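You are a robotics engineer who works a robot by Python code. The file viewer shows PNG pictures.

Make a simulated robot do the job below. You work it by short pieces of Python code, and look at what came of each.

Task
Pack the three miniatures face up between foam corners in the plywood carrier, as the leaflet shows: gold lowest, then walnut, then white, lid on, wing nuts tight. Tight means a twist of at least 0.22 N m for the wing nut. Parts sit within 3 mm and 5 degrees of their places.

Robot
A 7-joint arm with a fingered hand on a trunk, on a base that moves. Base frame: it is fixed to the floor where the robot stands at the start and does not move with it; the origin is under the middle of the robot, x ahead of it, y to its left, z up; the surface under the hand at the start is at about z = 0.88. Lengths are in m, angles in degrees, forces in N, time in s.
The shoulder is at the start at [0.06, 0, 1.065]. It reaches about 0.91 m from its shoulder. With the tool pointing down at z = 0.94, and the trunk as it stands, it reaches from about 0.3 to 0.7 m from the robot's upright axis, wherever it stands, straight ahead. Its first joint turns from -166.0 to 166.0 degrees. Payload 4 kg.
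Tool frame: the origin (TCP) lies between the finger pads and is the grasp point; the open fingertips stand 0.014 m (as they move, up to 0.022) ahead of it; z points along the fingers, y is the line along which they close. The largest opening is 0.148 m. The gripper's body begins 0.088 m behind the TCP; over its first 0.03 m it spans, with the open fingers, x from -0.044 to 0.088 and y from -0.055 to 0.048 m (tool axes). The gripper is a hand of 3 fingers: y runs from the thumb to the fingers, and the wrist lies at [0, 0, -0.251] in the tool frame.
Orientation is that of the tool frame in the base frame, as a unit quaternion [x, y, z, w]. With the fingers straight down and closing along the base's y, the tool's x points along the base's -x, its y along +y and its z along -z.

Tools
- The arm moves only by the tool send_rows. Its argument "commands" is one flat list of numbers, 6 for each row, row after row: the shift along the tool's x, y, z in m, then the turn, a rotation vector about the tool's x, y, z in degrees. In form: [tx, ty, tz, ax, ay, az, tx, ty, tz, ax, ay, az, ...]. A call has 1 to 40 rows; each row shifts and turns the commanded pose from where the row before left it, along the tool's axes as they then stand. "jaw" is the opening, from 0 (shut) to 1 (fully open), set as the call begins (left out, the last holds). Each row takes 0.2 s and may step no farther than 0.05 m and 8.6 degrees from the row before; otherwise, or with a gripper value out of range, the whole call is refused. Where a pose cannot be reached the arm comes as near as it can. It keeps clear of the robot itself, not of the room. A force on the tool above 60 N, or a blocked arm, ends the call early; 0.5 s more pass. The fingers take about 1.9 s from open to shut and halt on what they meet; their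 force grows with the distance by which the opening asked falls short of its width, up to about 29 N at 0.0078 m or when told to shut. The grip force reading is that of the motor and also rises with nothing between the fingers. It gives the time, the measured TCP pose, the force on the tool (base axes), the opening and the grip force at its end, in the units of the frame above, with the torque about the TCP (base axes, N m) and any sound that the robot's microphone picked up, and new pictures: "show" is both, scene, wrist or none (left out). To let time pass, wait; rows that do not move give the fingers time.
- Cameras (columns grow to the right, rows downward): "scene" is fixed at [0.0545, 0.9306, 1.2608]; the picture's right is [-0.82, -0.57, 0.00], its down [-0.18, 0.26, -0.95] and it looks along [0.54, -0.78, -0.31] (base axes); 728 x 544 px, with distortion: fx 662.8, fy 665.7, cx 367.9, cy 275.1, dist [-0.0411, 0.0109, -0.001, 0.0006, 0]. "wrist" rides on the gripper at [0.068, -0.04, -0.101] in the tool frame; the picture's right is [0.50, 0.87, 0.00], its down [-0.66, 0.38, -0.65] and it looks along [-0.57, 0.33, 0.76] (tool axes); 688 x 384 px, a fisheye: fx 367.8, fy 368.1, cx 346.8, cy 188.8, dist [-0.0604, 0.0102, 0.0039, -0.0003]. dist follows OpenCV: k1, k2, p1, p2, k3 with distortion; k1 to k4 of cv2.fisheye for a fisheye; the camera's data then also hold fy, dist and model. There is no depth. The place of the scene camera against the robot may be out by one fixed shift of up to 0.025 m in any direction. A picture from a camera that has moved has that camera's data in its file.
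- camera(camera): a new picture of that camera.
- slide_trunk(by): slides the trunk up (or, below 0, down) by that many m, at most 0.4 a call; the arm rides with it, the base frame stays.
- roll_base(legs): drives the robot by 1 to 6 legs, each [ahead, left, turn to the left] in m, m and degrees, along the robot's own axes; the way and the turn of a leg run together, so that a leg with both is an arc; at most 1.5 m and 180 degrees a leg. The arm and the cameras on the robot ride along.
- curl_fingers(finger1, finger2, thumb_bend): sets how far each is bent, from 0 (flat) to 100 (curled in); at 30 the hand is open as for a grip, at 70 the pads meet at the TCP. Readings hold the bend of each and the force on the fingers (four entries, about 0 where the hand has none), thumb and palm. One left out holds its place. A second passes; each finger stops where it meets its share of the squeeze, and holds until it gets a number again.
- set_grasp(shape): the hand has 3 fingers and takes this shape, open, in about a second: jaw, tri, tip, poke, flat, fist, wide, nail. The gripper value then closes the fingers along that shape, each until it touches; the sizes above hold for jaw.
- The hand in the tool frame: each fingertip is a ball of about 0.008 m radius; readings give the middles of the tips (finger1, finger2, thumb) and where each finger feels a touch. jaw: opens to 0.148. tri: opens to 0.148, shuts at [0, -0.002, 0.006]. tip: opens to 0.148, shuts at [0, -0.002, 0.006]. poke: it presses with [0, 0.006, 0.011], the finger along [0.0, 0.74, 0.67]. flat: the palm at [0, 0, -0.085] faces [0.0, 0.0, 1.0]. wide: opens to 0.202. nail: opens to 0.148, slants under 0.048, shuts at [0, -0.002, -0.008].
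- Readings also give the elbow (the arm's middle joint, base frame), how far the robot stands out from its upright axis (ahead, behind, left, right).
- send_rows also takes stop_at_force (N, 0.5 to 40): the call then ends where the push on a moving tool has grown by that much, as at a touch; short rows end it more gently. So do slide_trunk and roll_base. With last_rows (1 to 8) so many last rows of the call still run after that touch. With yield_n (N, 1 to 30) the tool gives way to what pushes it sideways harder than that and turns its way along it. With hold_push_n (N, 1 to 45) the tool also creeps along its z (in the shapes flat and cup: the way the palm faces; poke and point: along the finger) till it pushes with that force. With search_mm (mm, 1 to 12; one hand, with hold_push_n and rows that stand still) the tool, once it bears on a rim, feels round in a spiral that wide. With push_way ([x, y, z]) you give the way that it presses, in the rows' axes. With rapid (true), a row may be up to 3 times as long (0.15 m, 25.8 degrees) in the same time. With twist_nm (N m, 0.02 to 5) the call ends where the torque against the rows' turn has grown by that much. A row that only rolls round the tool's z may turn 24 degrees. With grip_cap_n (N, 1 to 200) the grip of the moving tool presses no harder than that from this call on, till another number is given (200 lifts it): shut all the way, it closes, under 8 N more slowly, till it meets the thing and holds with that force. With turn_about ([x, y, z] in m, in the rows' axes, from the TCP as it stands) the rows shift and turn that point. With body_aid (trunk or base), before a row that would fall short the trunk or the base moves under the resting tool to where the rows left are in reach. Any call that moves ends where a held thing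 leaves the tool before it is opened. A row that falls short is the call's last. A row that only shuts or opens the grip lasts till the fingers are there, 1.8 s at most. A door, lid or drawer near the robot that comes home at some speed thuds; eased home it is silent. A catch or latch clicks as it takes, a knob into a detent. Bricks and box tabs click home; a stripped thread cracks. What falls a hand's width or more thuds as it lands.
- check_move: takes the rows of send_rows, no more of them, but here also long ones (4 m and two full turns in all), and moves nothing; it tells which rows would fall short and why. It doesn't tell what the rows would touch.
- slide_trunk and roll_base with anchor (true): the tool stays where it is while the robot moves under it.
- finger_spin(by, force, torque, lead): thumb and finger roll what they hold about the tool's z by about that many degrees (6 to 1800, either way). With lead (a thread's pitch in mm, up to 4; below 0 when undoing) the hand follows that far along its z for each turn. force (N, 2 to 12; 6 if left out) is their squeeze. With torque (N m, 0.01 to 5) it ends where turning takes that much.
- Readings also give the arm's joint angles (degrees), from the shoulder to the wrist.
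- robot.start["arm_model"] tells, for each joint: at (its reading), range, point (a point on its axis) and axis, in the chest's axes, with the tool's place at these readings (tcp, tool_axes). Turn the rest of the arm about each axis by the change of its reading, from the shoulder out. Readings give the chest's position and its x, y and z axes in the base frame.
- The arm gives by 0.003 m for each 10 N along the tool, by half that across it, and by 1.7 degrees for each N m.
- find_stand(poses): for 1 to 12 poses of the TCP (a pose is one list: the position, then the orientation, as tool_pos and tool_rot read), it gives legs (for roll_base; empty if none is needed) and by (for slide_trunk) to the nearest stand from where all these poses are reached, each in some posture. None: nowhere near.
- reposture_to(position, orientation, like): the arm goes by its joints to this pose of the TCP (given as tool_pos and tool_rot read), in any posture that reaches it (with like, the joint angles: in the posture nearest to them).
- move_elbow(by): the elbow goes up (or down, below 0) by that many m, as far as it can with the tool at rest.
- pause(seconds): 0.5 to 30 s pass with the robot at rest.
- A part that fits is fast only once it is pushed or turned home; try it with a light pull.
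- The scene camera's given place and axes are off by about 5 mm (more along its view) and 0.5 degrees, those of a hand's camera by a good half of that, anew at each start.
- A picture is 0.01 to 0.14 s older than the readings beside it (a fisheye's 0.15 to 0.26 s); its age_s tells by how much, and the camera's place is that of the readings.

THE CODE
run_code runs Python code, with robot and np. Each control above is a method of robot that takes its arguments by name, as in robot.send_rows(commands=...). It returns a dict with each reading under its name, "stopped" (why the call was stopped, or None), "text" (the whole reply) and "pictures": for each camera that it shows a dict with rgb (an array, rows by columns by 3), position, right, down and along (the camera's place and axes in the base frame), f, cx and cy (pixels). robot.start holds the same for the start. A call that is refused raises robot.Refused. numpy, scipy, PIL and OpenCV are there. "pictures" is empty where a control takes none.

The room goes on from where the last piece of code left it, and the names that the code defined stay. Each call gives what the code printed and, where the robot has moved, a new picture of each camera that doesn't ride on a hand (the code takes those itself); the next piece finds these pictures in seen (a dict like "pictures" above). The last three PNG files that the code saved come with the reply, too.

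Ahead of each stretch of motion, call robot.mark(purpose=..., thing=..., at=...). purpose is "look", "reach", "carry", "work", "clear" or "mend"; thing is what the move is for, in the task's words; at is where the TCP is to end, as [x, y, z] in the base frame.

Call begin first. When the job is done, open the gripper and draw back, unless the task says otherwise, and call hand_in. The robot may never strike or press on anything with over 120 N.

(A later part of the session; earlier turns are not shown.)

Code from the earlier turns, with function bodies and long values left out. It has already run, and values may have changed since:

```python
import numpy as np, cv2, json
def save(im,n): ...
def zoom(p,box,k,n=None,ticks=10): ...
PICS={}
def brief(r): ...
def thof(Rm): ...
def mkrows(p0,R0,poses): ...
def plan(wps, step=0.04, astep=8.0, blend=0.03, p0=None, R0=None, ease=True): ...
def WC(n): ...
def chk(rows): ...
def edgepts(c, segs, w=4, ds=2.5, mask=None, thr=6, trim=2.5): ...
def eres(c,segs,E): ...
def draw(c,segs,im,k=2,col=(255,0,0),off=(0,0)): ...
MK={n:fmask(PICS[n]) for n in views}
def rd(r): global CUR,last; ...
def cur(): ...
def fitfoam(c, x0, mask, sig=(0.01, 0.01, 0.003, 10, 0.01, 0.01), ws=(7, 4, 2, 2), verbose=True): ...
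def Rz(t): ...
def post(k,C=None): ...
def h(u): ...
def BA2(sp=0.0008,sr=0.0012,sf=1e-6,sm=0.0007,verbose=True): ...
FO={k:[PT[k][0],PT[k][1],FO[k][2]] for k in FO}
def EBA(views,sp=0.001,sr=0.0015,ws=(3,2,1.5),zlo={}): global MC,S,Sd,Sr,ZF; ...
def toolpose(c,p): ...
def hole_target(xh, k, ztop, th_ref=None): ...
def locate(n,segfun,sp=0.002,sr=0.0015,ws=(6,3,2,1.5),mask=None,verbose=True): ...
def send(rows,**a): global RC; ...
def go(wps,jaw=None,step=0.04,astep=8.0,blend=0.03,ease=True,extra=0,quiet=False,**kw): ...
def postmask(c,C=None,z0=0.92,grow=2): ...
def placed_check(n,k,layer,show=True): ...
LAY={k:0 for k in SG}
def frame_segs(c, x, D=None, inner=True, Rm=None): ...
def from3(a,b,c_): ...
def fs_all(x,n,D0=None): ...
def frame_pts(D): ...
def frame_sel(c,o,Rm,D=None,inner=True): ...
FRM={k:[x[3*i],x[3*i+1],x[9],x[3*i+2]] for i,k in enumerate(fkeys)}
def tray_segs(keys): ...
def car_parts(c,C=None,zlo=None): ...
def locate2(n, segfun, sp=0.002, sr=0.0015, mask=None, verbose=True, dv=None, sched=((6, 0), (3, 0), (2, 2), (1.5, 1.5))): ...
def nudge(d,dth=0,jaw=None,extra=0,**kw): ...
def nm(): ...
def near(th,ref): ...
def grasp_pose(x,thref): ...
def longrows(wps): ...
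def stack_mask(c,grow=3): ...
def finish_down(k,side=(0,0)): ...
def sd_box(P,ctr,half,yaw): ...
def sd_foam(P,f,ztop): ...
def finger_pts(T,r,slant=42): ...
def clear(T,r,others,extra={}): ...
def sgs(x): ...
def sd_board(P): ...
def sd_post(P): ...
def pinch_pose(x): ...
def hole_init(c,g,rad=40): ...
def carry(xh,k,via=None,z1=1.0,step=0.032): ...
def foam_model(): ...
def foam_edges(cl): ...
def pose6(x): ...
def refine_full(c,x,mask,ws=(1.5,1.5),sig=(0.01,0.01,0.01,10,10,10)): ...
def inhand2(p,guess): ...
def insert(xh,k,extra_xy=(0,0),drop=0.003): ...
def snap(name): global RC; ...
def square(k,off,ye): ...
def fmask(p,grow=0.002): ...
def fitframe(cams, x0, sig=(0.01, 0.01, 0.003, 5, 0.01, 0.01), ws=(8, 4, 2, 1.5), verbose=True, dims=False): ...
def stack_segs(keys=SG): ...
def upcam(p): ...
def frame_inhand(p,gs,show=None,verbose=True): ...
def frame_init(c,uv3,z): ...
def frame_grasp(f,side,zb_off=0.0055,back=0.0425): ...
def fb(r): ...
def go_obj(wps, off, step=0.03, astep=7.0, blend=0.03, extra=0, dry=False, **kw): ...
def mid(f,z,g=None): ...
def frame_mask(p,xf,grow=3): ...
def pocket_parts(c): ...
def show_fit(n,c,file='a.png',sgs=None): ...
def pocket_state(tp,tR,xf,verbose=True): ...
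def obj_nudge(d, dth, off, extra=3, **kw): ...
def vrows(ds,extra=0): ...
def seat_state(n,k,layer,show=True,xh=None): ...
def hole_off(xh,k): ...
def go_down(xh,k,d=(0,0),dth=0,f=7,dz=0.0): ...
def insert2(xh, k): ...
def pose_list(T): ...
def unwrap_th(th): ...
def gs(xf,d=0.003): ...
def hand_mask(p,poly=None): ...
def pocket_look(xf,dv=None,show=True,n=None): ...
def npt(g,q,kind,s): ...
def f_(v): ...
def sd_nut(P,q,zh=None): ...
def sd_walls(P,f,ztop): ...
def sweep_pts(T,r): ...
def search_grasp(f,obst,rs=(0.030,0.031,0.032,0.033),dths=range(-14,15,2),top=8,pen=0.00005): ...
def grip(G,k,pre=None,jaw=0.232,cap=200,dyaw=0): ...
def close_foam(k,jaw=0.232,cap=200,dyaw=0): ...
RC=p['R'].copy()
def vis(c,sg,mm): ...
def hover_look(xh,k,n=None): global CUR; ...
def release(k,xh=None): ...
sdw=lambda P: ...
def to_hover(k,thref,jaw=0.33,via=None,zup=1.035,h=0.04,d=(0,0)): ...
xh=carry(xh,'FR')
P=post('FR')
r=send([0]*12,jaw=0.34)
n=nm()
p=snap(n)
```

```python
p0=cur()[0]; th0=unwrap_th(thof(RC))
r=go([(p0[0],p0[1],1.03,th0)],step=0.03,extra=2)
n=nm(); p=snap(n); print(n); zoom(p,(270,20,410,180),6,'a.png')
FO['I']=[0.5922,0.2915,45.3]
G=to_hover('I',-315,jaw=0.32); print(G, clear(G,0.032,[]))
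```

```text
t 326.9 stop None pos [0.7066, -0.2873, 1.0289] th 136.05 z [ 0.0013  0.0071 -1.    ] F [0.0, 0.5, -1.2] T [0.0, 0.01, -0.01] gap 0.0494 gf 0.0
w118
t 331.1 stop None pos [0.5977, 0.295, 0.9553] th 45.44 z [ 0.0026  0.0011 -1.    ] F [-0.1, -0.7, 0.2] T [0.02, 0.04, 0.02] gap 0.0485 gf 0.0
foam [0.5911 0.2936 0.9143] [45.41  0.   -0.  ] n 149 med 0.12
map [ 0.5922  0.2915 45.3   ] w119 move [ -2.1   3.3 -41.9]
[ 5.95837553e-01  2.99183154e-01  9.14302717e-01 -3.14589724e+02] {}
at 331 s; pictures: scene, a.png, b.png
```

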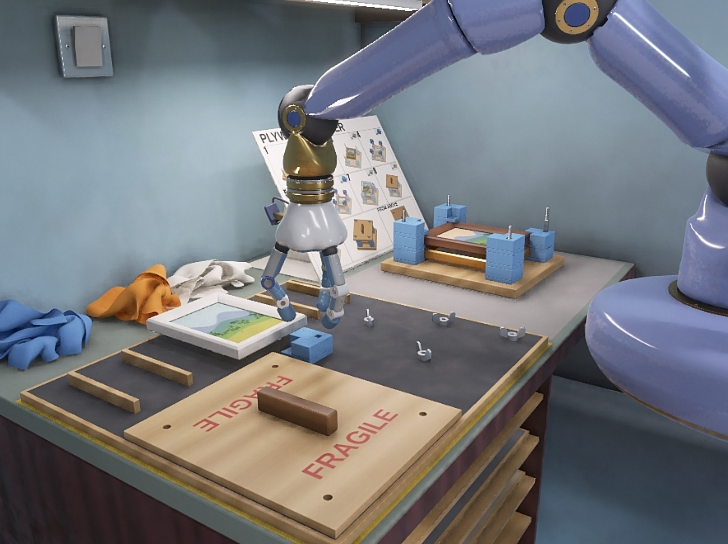

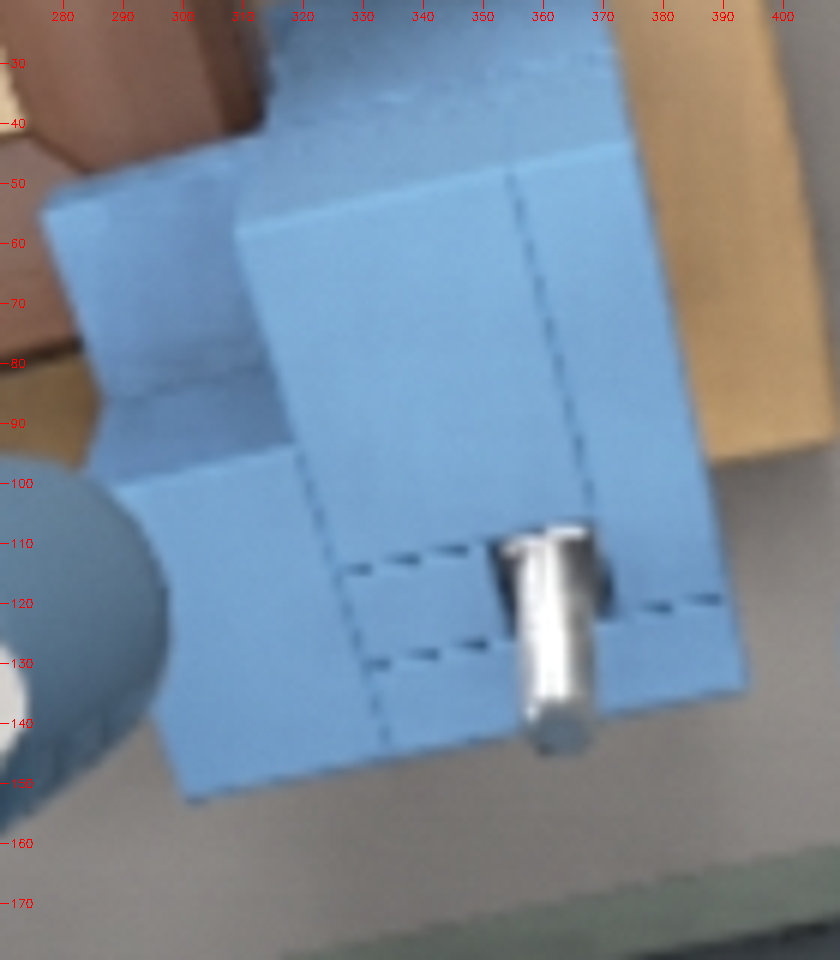

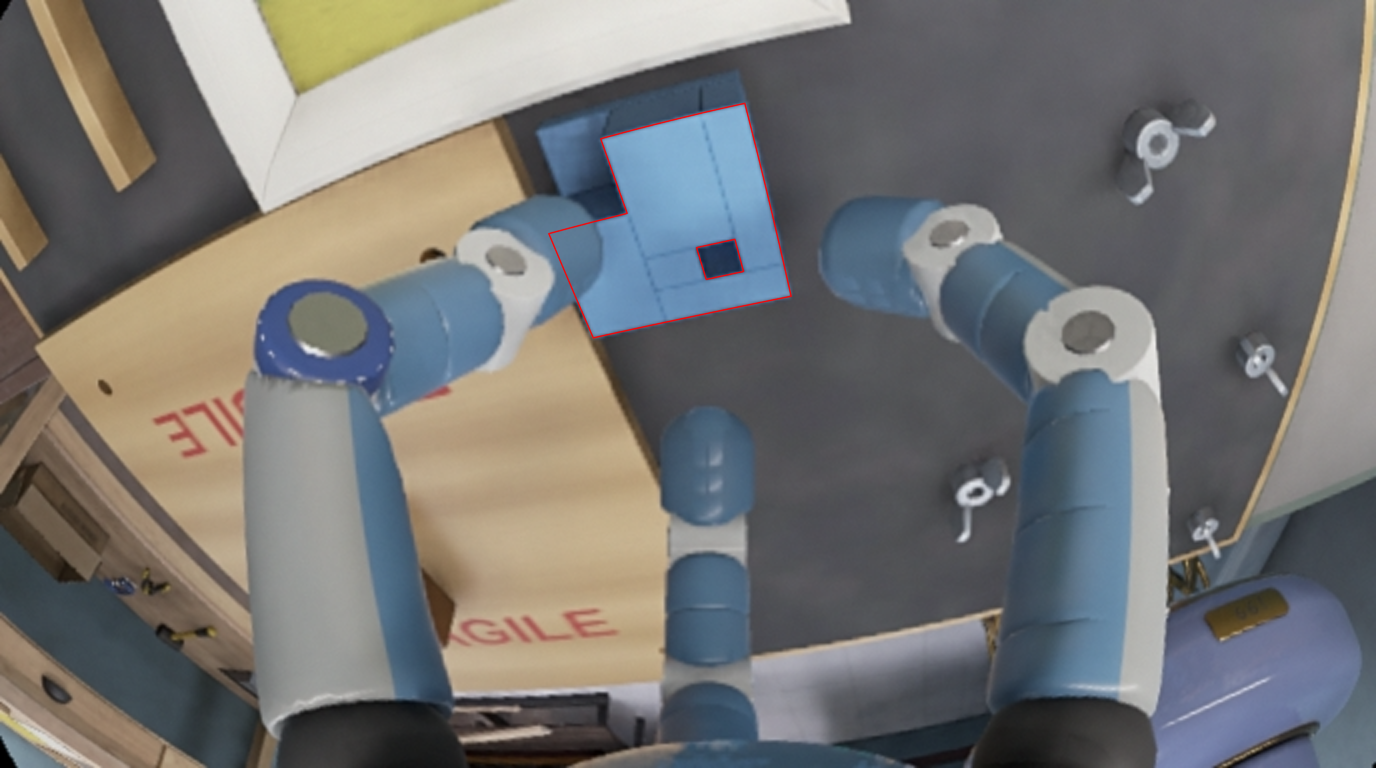

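```python
xh=grip(G-[0,0,0.001,0],'I',jaw=0.228)
assert xh is not None and xh[2]>0.0015 and last['gripper_force']>11 and max(abs(xh[4:]))<4
xh=carry(xh,'NR')
```

```text
t 331.9 stop None pos [0.5966, 0.2999, 0.9409] th 45.44 z [ 8.0e-04  1.9e-03 -1.0e+00] F [0.0, -0.1, -0.5] T [-0.01, 0.03, 0.0] gap 0.0485 gf 0.0
corr [-0.6 -0.6] L 0.030977573563961743
t 333.9 stop stopped in row 4: the force on the tool changed by as much as was asked; the commanded pose now lies on the row's line, as far along as the tool got pos [0.5959, 0.299, 0.9134] th 45.44 z [ 0.0015  0.0037 -1.    ] F [0.4, 0.8, 2.1] T [0.03, -0.05, 0.03] gap 0.0476 gf 0.1
[0.0, 0.1, 0.0, 0.1, 1.3, 0.0]
[12.4, 13.0, 0.0, 0.0, 14.5, 0.0] 0.038 15.9 [[0.0223, 0.0135, 0.0044], [-0.0214, 0.0131, 0.0051], [0.0003, -0.0246, 0.0049]]
inhand [0.0005 0.0092 0.001 ] [-89.71   1.07  -1.65] n 174 med 0.15
Traceback (most recent call last):
  File "code151", line 3, in <module>
    assert xh is not None and xh[2]>0.0015 and last['gripper_force']>11 and max(abs(xh[4:]))<4
           ^^^^^^^^^^^^^^^^^^^^^^^^^^^^^^^^^^^^^^^^^^^^^^^^^^^^^^^^^^^^^^^^^^^^^^^^^^^^^^^^^^^
AssertionError
at 335 s; pictures: scene, a.png
```

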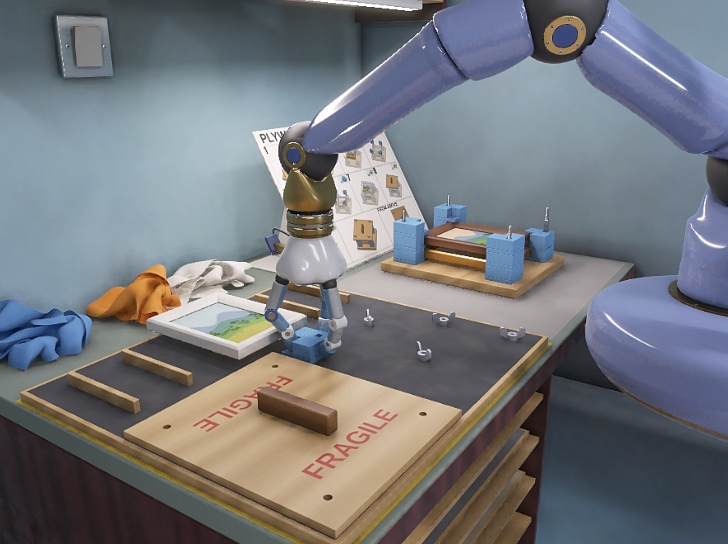

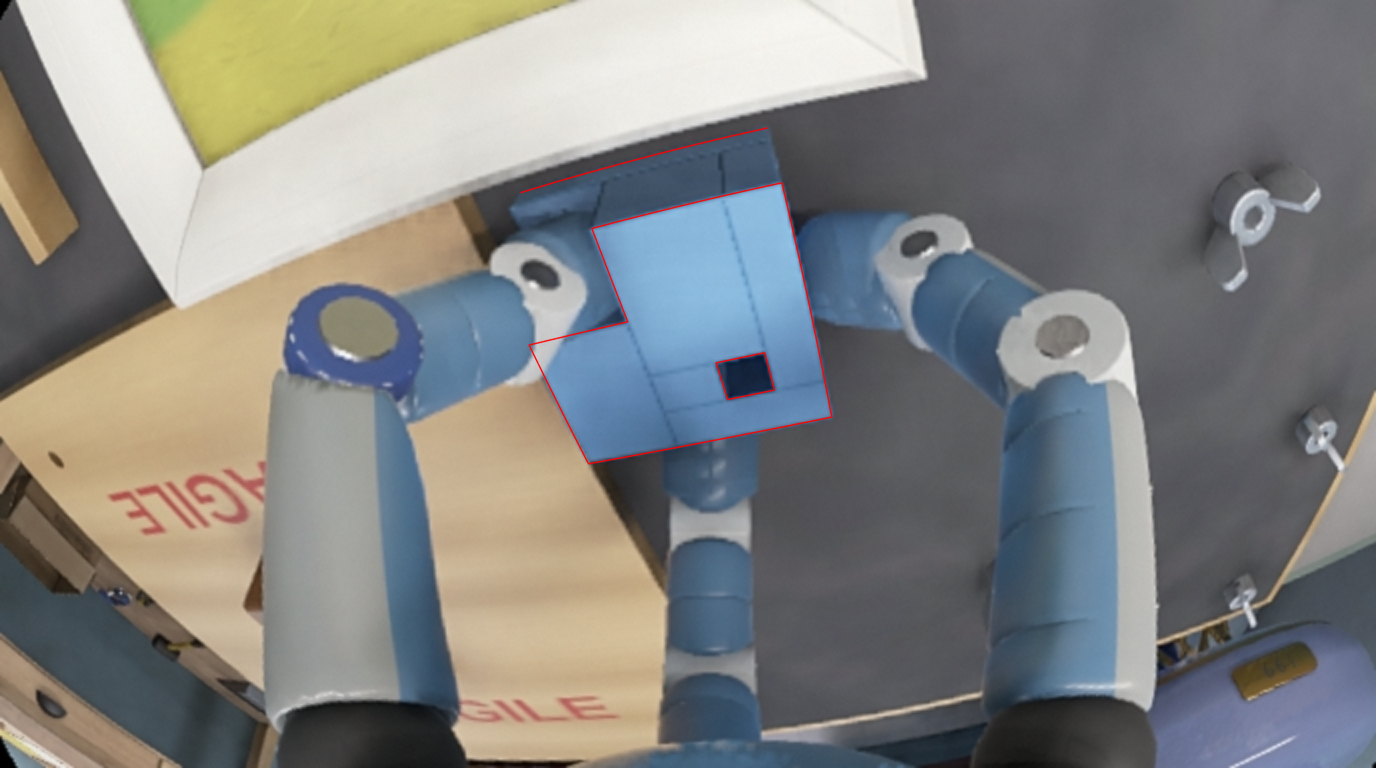

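```python
T=hole_target(xh,'NR',1.036); robot.mark(purpose='carry',thing='foam corner',at=[float(T[0]),float(T[1]),0.9735])
r=send(vrows([(0,0,0.012),(0,0,0.016)])); print(r['finger forces'],r['gripper_force'],r['fingertips'])
assert r['gripper_force']>10
xh=carry(xh,'NR',z1=0.985)
```

```text
[12.4, 12.1, 0.0, 0.0, 14.3, 0.0] 16.9 [[0.0223, 0.0135, 0.0044], [-0.0214, 0.0131, 0.0051], [0.0003, -0.0246, 0.0049]]
t 341.1 stop None pos [0.5012, -0.2866, 1.0337] th 43.95 z [ 0. -0. -1.] F [1.0, 0.0, -0.7] T [0.0, 0.0, 0.0] gap 0.0385 gf 17.6
[13.6, 13.6, 0.1, 0.0, 19.1, 0.0] [[0.0213, 0.0118, 0.004], [-0.0211, 0.0116, 0.0054], [0.0003, -0.0246, 0.0049]]
inhand [0.0002 0.0076 0.0019] [-89.24   1.94  -0.65] n 170 med 0.20
loc w122 [ 1.27 -1.12  0.84] [-0.01 -0.02  0.1 ] sd [0.24 0.23 0.2 ] n 108 12 med 0.12 1.21
w122 hole off [ 1.69 -0.69] z 1.0353 tilt [-7.0e-04  1.2e-03 -1.0e+00]
at 341 s; pictures: scene, a.png
```

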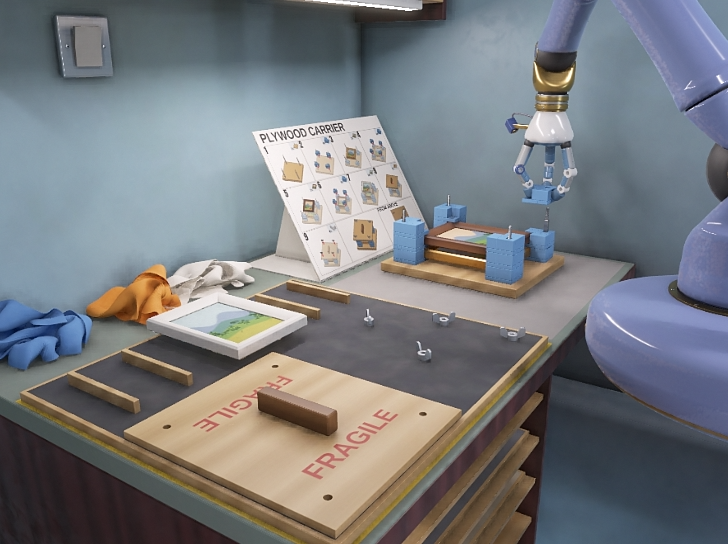

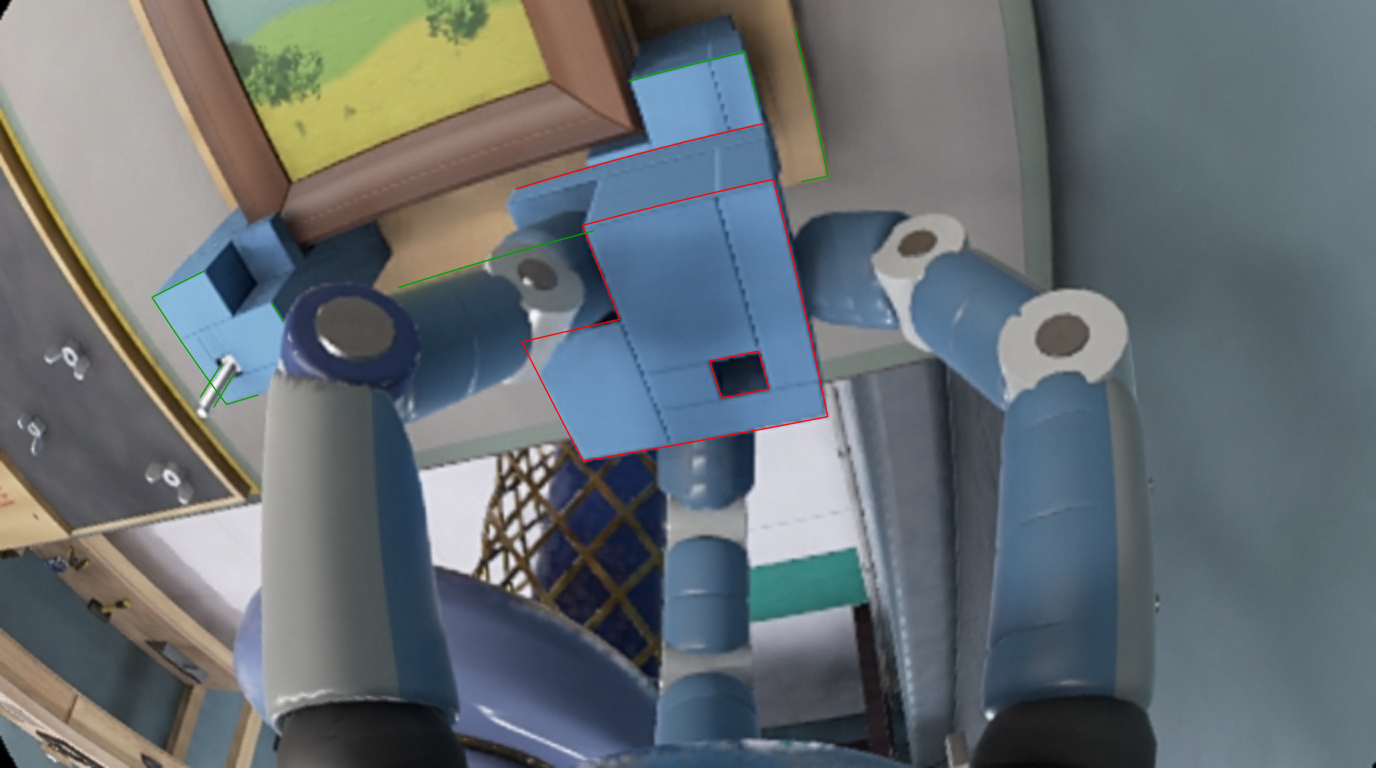

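```python
_inhand2=inhand2
def inhand2(p,guess):
    c=upcam(p); mask=fmask(p); best=None
    cand=[np.r_[guess[0]+dx,guess[1]+dy,guess[2],guess[3],0,0] for dx,dy in((0,0),(0.001,0),(-0.001,0),(0,0.001),(0,-0.001))]
    cand+=[np.r_[hole_init(c,[guess[0],guess[1],guess[2]+dz,guess[3]],rad=22),0,0] for dz in(0,-0.003,-0.006,0.002)]
    for g in cand:
        x,sg,md,ne=refine_full(c,g,mask,ws=(4,3,2,1.5),sig=(0.003,0.003,0.003,3,1.5,1.5))
        if best is None or md/ne**3<best[2]/best[3]**3: best=(x,sg,md,ne)
    print('inhand',best[0][:3].round(4),best[0][3:].round(2),'n',best[3],'med %.2f'%best[2]); return best[0],best[1],c
off,ye,c=insert2(xh,'NR')
```

```text
t 341.9 stop None pos [0.4981, -0.285, 1.0254] th 44.10 z [ 0. -0. -1.] F [0.3, -0.5, 0.5] T [-0.03, -0.03, -0.03] gap 0.0385 gf 17.3
inhand [0.0004 0.0077 0.0018] [-8.936e+01  1.070e+00 -8.000e-02] n 165 med 0.20
loc w123 [ 0.98 -1.56  0.51] [ 0.02 -0.02  0.07] sd [0.23 0.21 0.19] n 115 14 med 0.15 1.32
w123 hole off [-1.    0.97] z 1.0274 tilt [ 5.e-04 -2.e-04 -1.e+00]
corr [ 0.8 -0.8]
t 343.3 stop stopped in row 3: the force on the tool changed by as much as was asked; the commanded pose now lies on the row's line, as far along as the tool got pos [0.5013, -0.2846, 1.0203] th 44.10 z [ 0. -0. -1.] F [0.7, -0.2, 1.7] T [0.02, 0.0, -0.06] gap 0.0388 gf 18.5
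[14.7, 14.8, 0.1, 0.0, 21.7, 0.1] None
inhand [0.0004 0.0069 0.0021] [-8.914e+01  1.650e+00  4.000e-02] n 172 med 0.19
foam is 47.5 mm above its seat; hole off [1.3 3.6]
at 343 s; pictures: scene, a.png
```

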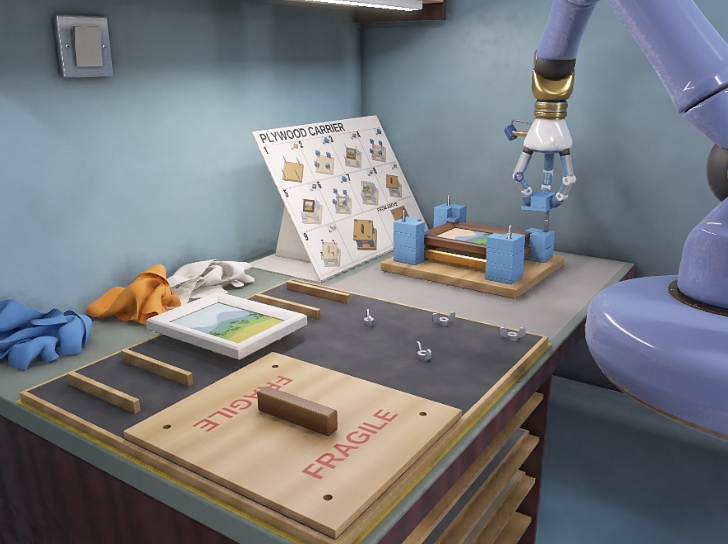

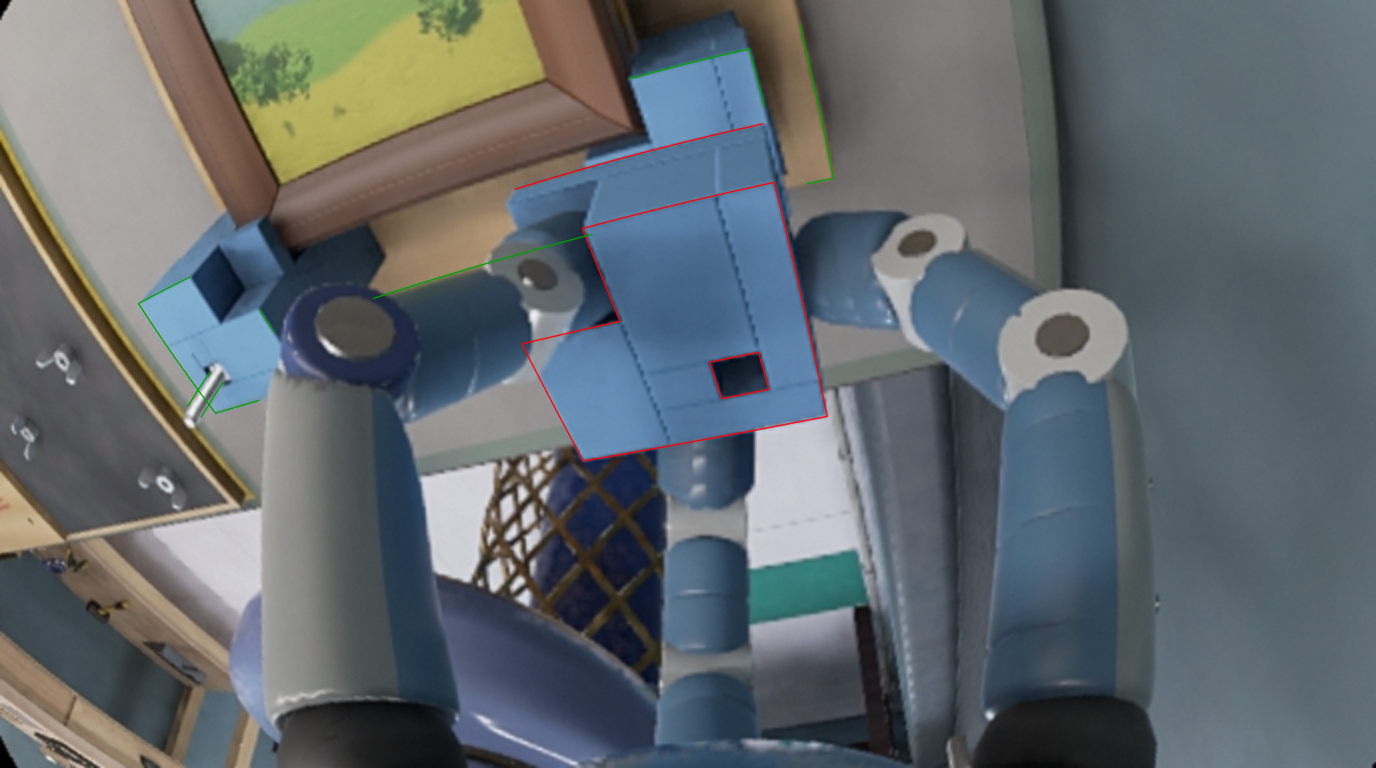

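```python
xh=hover_look(xh,'NR'); d=-hole_off(xh,'NR')
r=send(vrows([(d[0]*0.3,d[1]*0.3,0.002),(d[0]*0.45,d[1]*0.45,0)],3)); brief(r)
xh=hover_look(xh,'NR')
```

```text
inhand [-0.0001  0.0064  0.0025] [-88.92   3.52  -0.91] n 176 med 0.19
loc w125 [ 1.97 -1.97 -0.26] [ 0.01 -0.02  0.05] sd [0.22 0.19 0.18] n 131 14 med 0.11 1.33
w125 hole off [2.85 0.82] z 1.0224 tilt [-1.4e-03 -8.0e-04 -1.0e+00]
t 344.4 stop None pos [0.4991, -0.2859, 1.0222] th 44.10 z [ 0. -0. -1.] F [-0.4, 0.1, 0.2] T [-0.02, -0.03, 0.02] gap 0.0387 gf 18.7
inhand [0.0001 0.0066 0.0023] [-89.12   3.04  -0.77] n 177 med 0.22
loc w126 [ 1.9  -1.06  0.85] [ 0.09 -0.01  0.04] sd [0.24 0.21 0.18] n 113 14 med 0.10 1.34
w126 hole off [-0.12  0.24] z 1.0232 tilt [ 0.      0.0014 -1.    ]
at 344 s; pictures: scene, a.png
```

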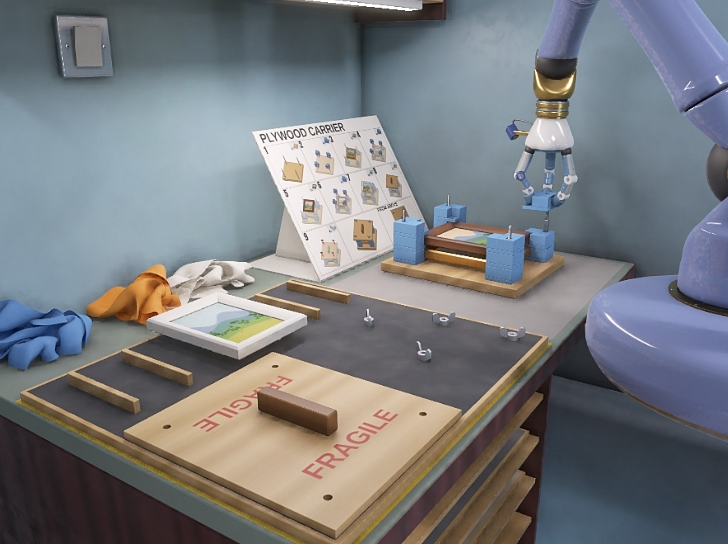

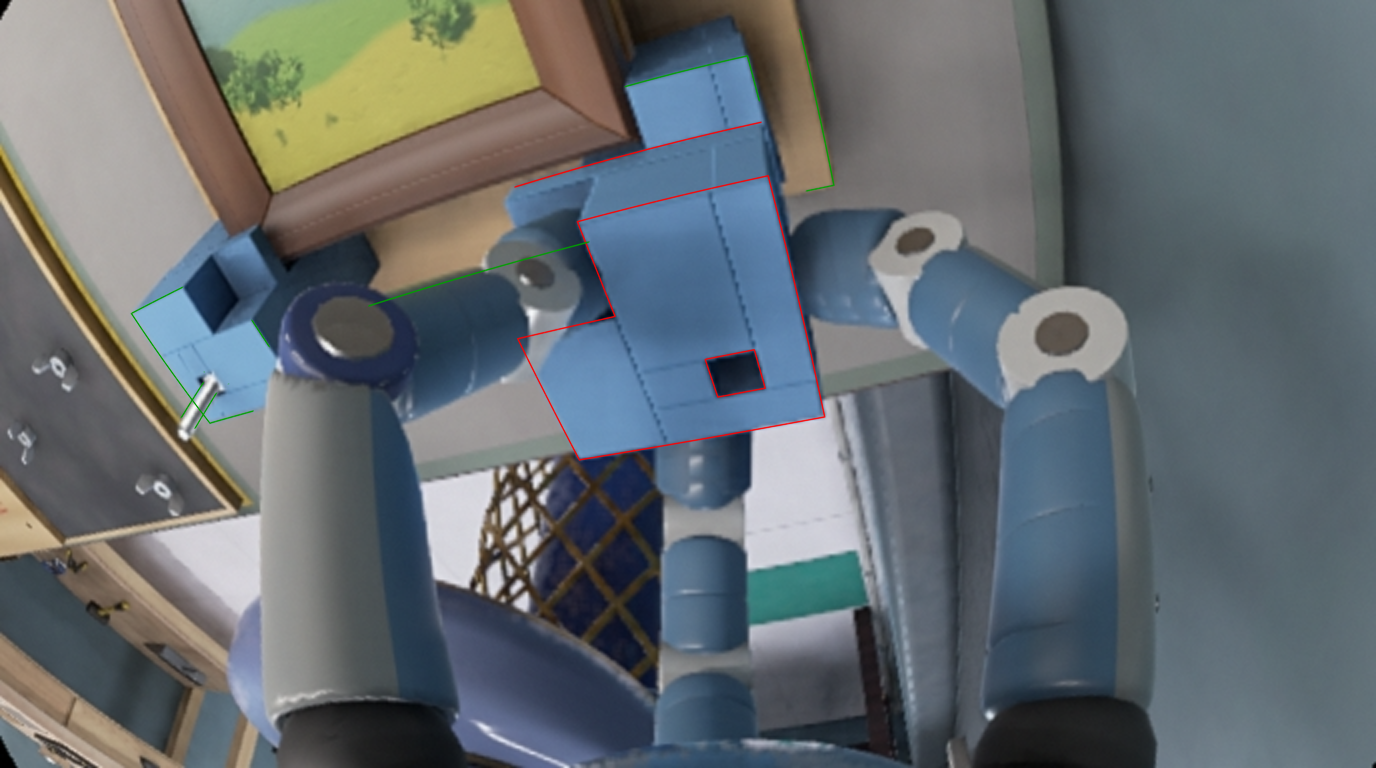

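```python
off,ye,c=go_down(xh,'NR',(0,0),-0.5,f=9,dz=-0.003)
```

```text
t 347.7 stop None pos [0.4979, -0.2856, 0.9728] th 43.08 z [ 0.0069  0.0057 -1.    ] F [0.1, -0.4, 7.5] T [0.14, -0.15, 0.03] gap 0.0393 gf 21.0
[15.5, 16.5, 0.0, 0.0, 31.2, 0.1] [0.43, 0.05, 7.7]
inhand [0.0009 0.0073 0.0016] [-8.949e+01  6.600e-01  2.000e-02] n 165 med 0.20
loc w127 [ 2.54 -0.48 -0.4 ] [-0.14  0.12  0.03] sd [0.35 0.23 0.19] n 128 28 med 0.15 1.11
off [ 0.05 -0.36  1.11] yaw err 0.25 tilt [-1.3  0.2] tool [ 0.499  -0.2871  0.9722]
at 348 s; pictures: scene, a.png
```

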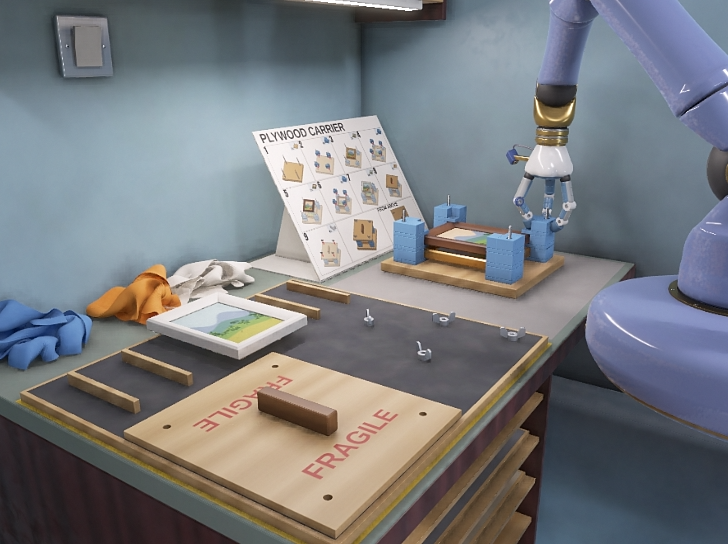

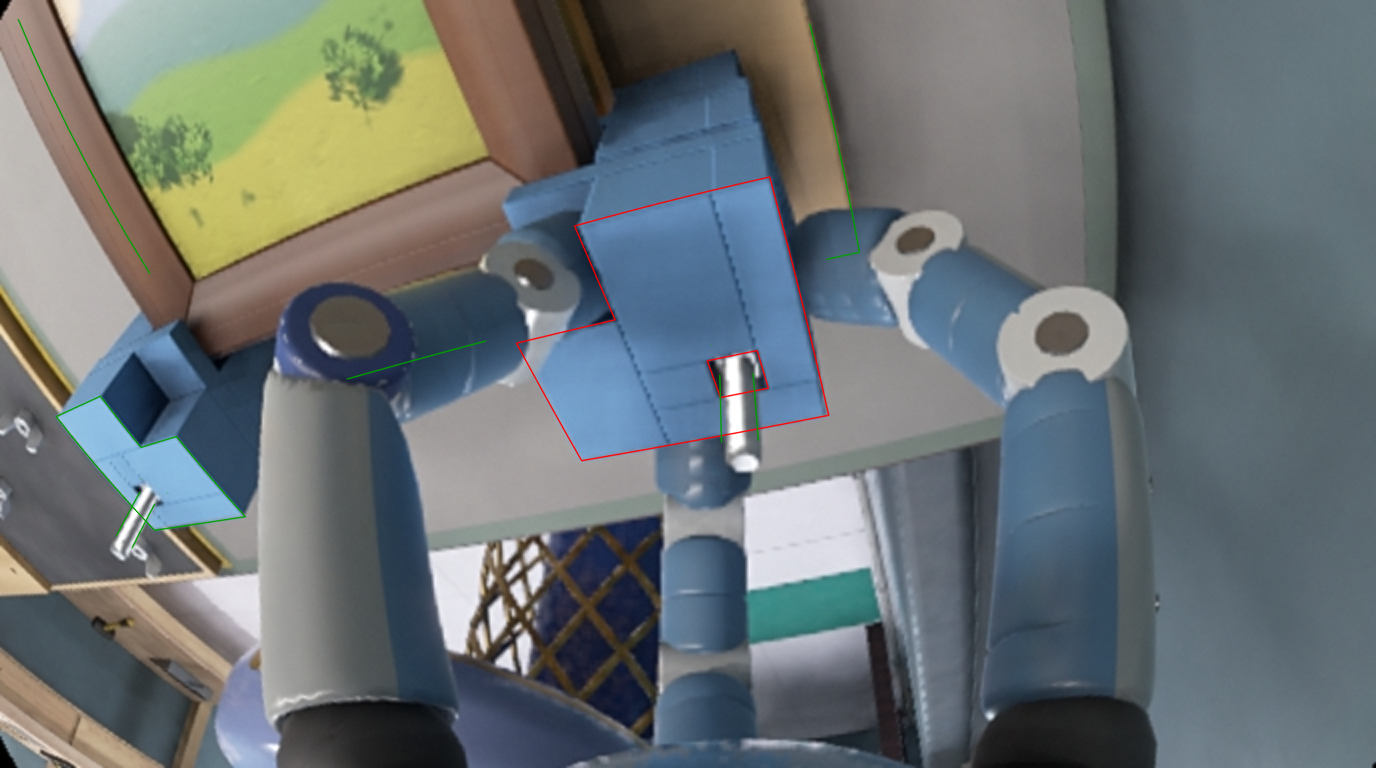

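```python
P=post('NR'); robot.mark(purpose='clear',thing='foam corner',at=[float(P[0]),float(P[1]),1.04])
r=send(vrows([(0,0,0.002)],2),jaw=0.34); LAY['NR']+=1; print(r['finger forces'],r['finger_gap'])
p0=cur()[0]; th0=unwrap_th(thof(RC))
r=go([(p0[0],p0[1],1.03,th0)],step=0.03,extra=2)
n=nm(); p=snap(n); print(n); zoom(p,(270,20,410,180),6,'a.png')
Tw=frame_grasp(FRM['white'],-1,zb_off=0.012,back=0.0372); Tw[3]-=360; print(Tw)
p0=cur()[0]
W=[(p0[0]+0.8*(Tw[0]-p0[0]),p0[1]+0.8*(Tw[1]-p0[1]),1.025,th0+0.88*(Tw[3]-th0)),(Tw[0],Tw[1],0.96,Tw[3])]
a,b,ps=plan(W+[Tw+[0.003,0.002,0,0]],p0=p0,R0=RC); print(chk(mkrows(a,b,ps)))
```

```text
[0.0, 0.0, 0.0, 0.0, 0.8, 0.1] 0.0494
t 349.8 stop None pos [0.4971, -0.2863, 1.0295] th 42.97 z [ 0. -0. -1.] F [0.2, -0.2, -0.2] T [0.0, 0.04, 0.0] gap 0.0505 gf 0.1
w128
[   0.69630957    0.32765603    0.9165     -178.7       ]
(True, 'every row is in reach\nfingertips at the last pose, as now bent (base frame): [[0.715, 0.357, 0.911], [0.716, 0.3, 0.911], [0.666, 0.327, 0.911]]')
at 350 s; pictures: scene, a.png
```

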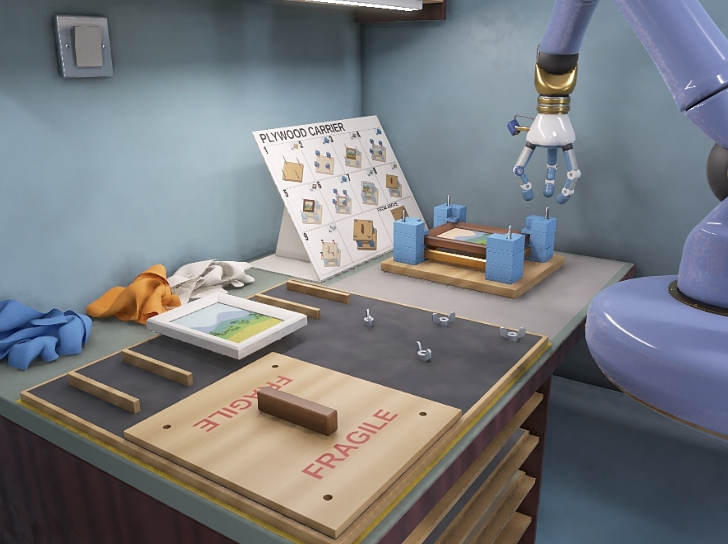

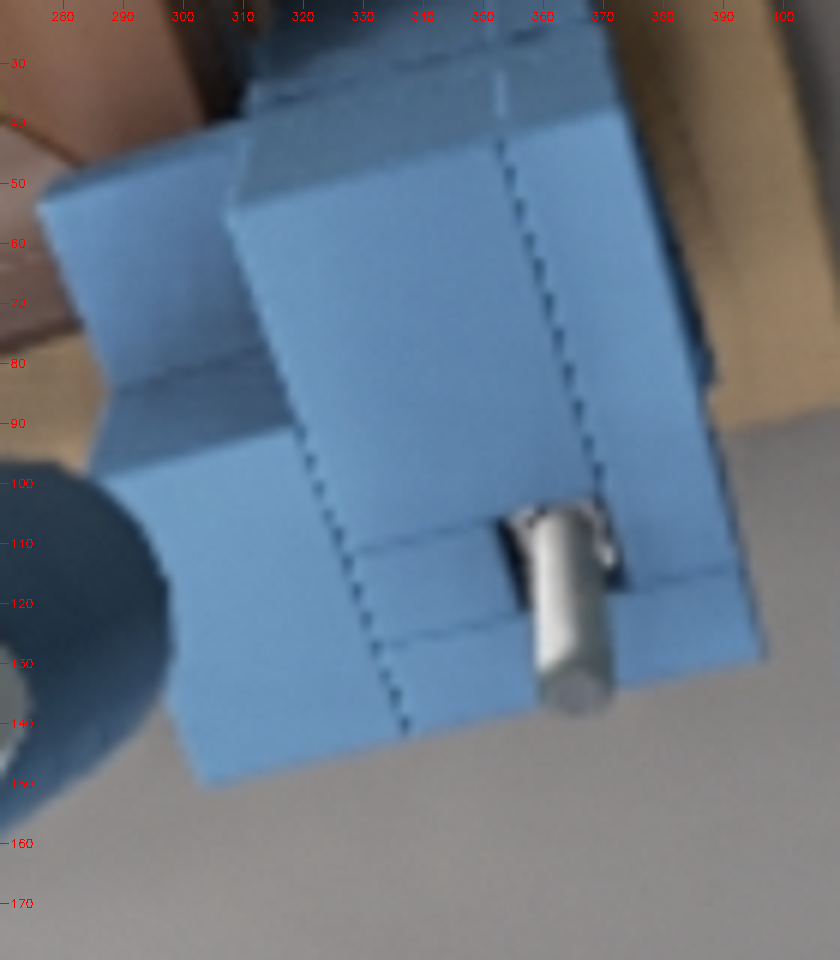

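```python
robot.mark(purpose='reach',thing='white miniature',at=[float(t) for t in Tw[:3]])
r=go(W,jaw=1.0,blend=0.04,extra=3)
n=nm(); p=snap(n); c=WC(n); print(n); MK[n]=fmask(p)
im=cv2.resize(p['rgb'],None,fx=2,fy=2,interpolation=cv2.INTER_CUBIC)
best=None
for dx,dy in((0,0),(0.003,0),(-0.003,0),(0,0.003),(0,-0.003)):
    x,sgl=fitframe([(c,MK[n])],[FRM['white'][0]+dx,FRM['white'][1]+dy,0.9075,FRM['white'][3]],sig=(0.01,0.01,0.003,5,0.3,0.3),ws=(10,6,3,2,1.5))
    E=edgepts(c,sgl[0],w=1.5,mask=MK[n],thr=4); s_=(np.abs(eres(c,sgl[0],E))<0.6).sum()
    if best is None or s_>best[0]: best=(s_,x,sgl)
s_,x,sgl=best; print(s_,x[:6].round(4)); draw(c,sgl[0],im); save(im,'a.png')
```

```text
t 354.5 stop None pos [0.6961, 0.3262, 0.9634] th -179.03 z [-0.0014 -0.0014 -1.    ] F [0.4, -0.2, 0.1] T [0.02, 0.0, -0.01] gap 0.148 gf 0.0
w129
frame [0.7324 0.3273 0.9069] [ 1.32 -0.93 -0.18] n [539] med 0.21 
frame [0.7324 0.3273 0.9069] [ 1.32 -0.93 -0.18] n [539] med 0.21 
frame [0.7324 0.3273 0.9069] [ 1.32 -0.93 -0.18] n [539] med 0.21 
frame [0.7324 0.3273 0.9069] [ 1.32 -0.93 -0.18] n [539] med 0.21 
frame [0.7324 0.3273 0.9069] [ 1.32 -0.93 -0.18] n [539] med 0.21 
442 [ 0.7324  0.3273  0.9069  1.3224 -0.9309 -0.1828]
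at 355 s; pictures: scene, a.png
```

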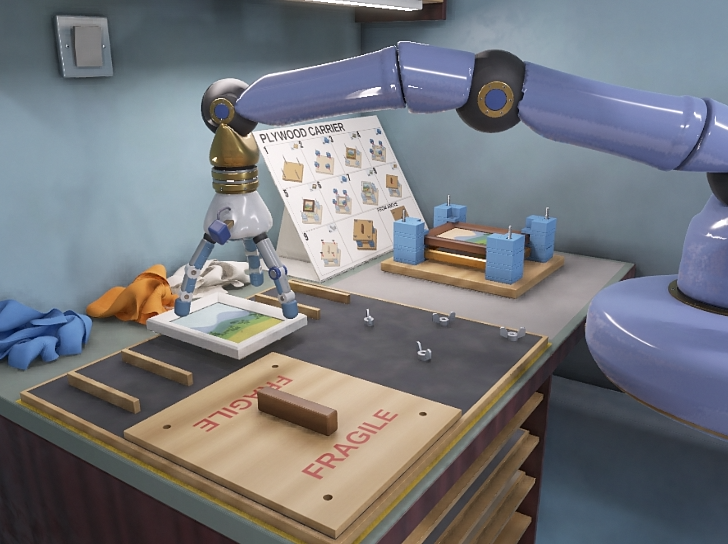

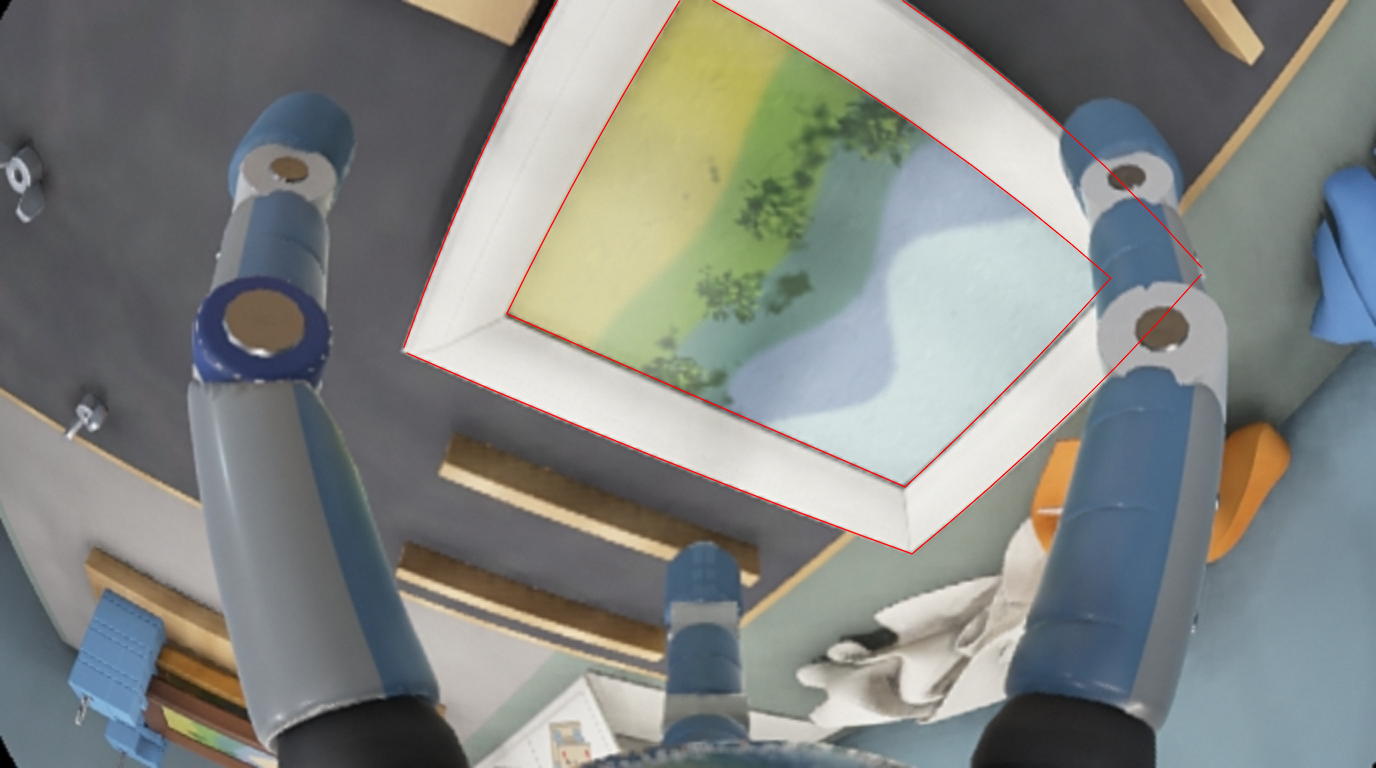

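```python
FRM['white']=list(x[:4])
Tw=frame_grasp(FRM['white'],-1,zb_off=0.0092,back=0.0372); Tw[3]-=360; print(Tw)
r=rd(robot.curl_fingers(finger1=18,finger2=18,thumb_bend=38)); fb(r)
r=go([(Tw[0],Tw[1],0.945,Tw[3]),Tw],step=0.012,blend=0.004,stop_at_force=4,extra=3); fb(r)
n=nm(); p=snap(n); xf=frame_inhand(p,gs(np.array([0,0.0372,-0.0092,90,0,0])),show='a.png')
```

```text
[   0.69524666    0.32647331    0.91606612 -178.67757096]
{'time_s': 355.6, 'stopped': None, 'finger forces': [0.0, 0.0, 0.0, 0.0, 0.0, 0.0], 'fingertips': [[0.083, 0.0482, -0.0001], [-0.0831, 0.0472, -0.0009], [-0.0004, -0.0769, 0.0051]], 'touch': None, 'gripper_force': 0.0, 'mean force': [-0.03, -0.12, -0.37], 'shape': 'fingers'}
t 358.3 stop None pos [0.6958, 0.3258, 0.9151] th -179.03 z [-0.0014 -0.0014 -1.    ] F [-0.5, -0.1, 0.8] T [-0.02, -0.01, 0.02] gap 0.1244 gf 0.1
{'time_s': 358.3, 'stopped': None, 'finger forces': [0.0, 0.1, 0.1, 0.0, 0.0, 0.0], 'fingertips': [[0.083, 0.0482, -0.0001], [-0.0831, 0.0472, -0.0009], [-0.0003, -0.0647, 0.006]], 'touch': None, 'gripper_force': 0.1, 'mean force': [0.14, -0.18, 0.14], 'shape': 'fingers'}
frame in hand [-0.0001  0.0377 -0.0067] [ 9.013e+01 -3.000e-02 -5.600e-01] score 393
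at 358 s; pictures: scene, a.png
```

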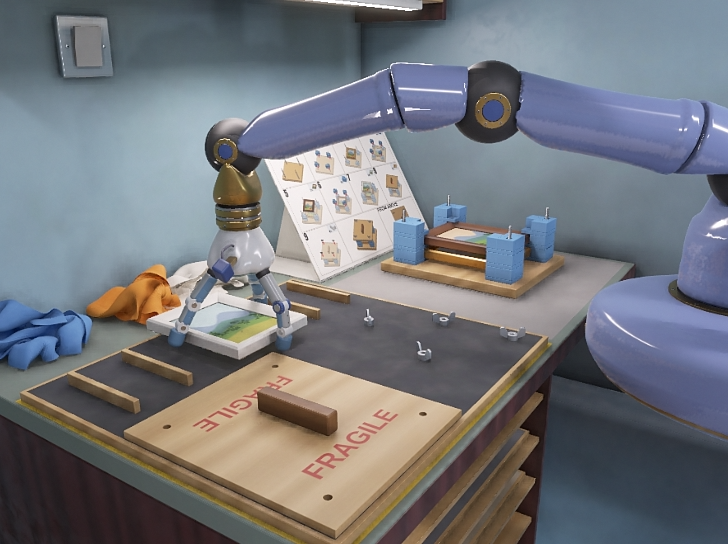

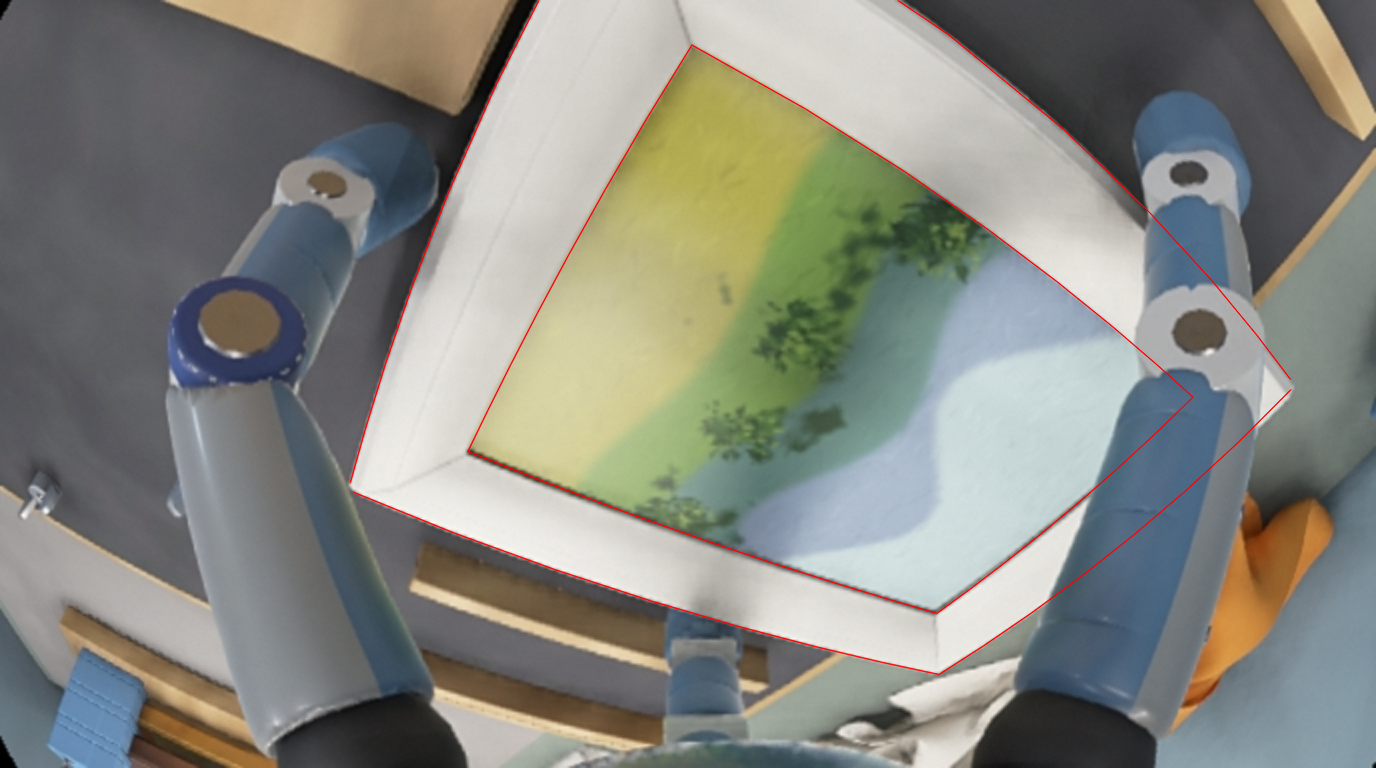

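```python
r=rd(robot.curl_fingers(finger1=40,finger2=40,thumb_bend=39.5)); fb(r); print(r['bend'],r['tool_pos'])
n=nm(); p=snap(n); xf=frame_inhand(p,gs(xf+[0,-0.002,0,0,0,0]),show='a.png')
```

```text
{'time_s': 359.5, 'stopped': None, 'finger forces': [8.5, 9.8, 0.1, 0.1, 2.5, 0.1], 'fingertips': [[0.0788, 0.0427, 0.0021], [-0.0763, 0.0418, 0.0028], [0.0, -0.0619, 0.0022]], 'touch': [[0.0711, 0.0405, -0.0084], [-0.0691, 0.0409, -0.0066], [0.0003, -0.0564, 0.0022]], 'gripper_force': 10.7, 'mean force': [0.88, -0.7, 0.78], 'shape': 'fingers'}
[23.0, 26.0, 40.0] [0.6969, 0.3255, 0.9142]
frame in hand [ 0.0011  0.0356 -0.0074] [90.78  0.37  1.25] score 346
at 359 s; pictures: scene, a.png
```

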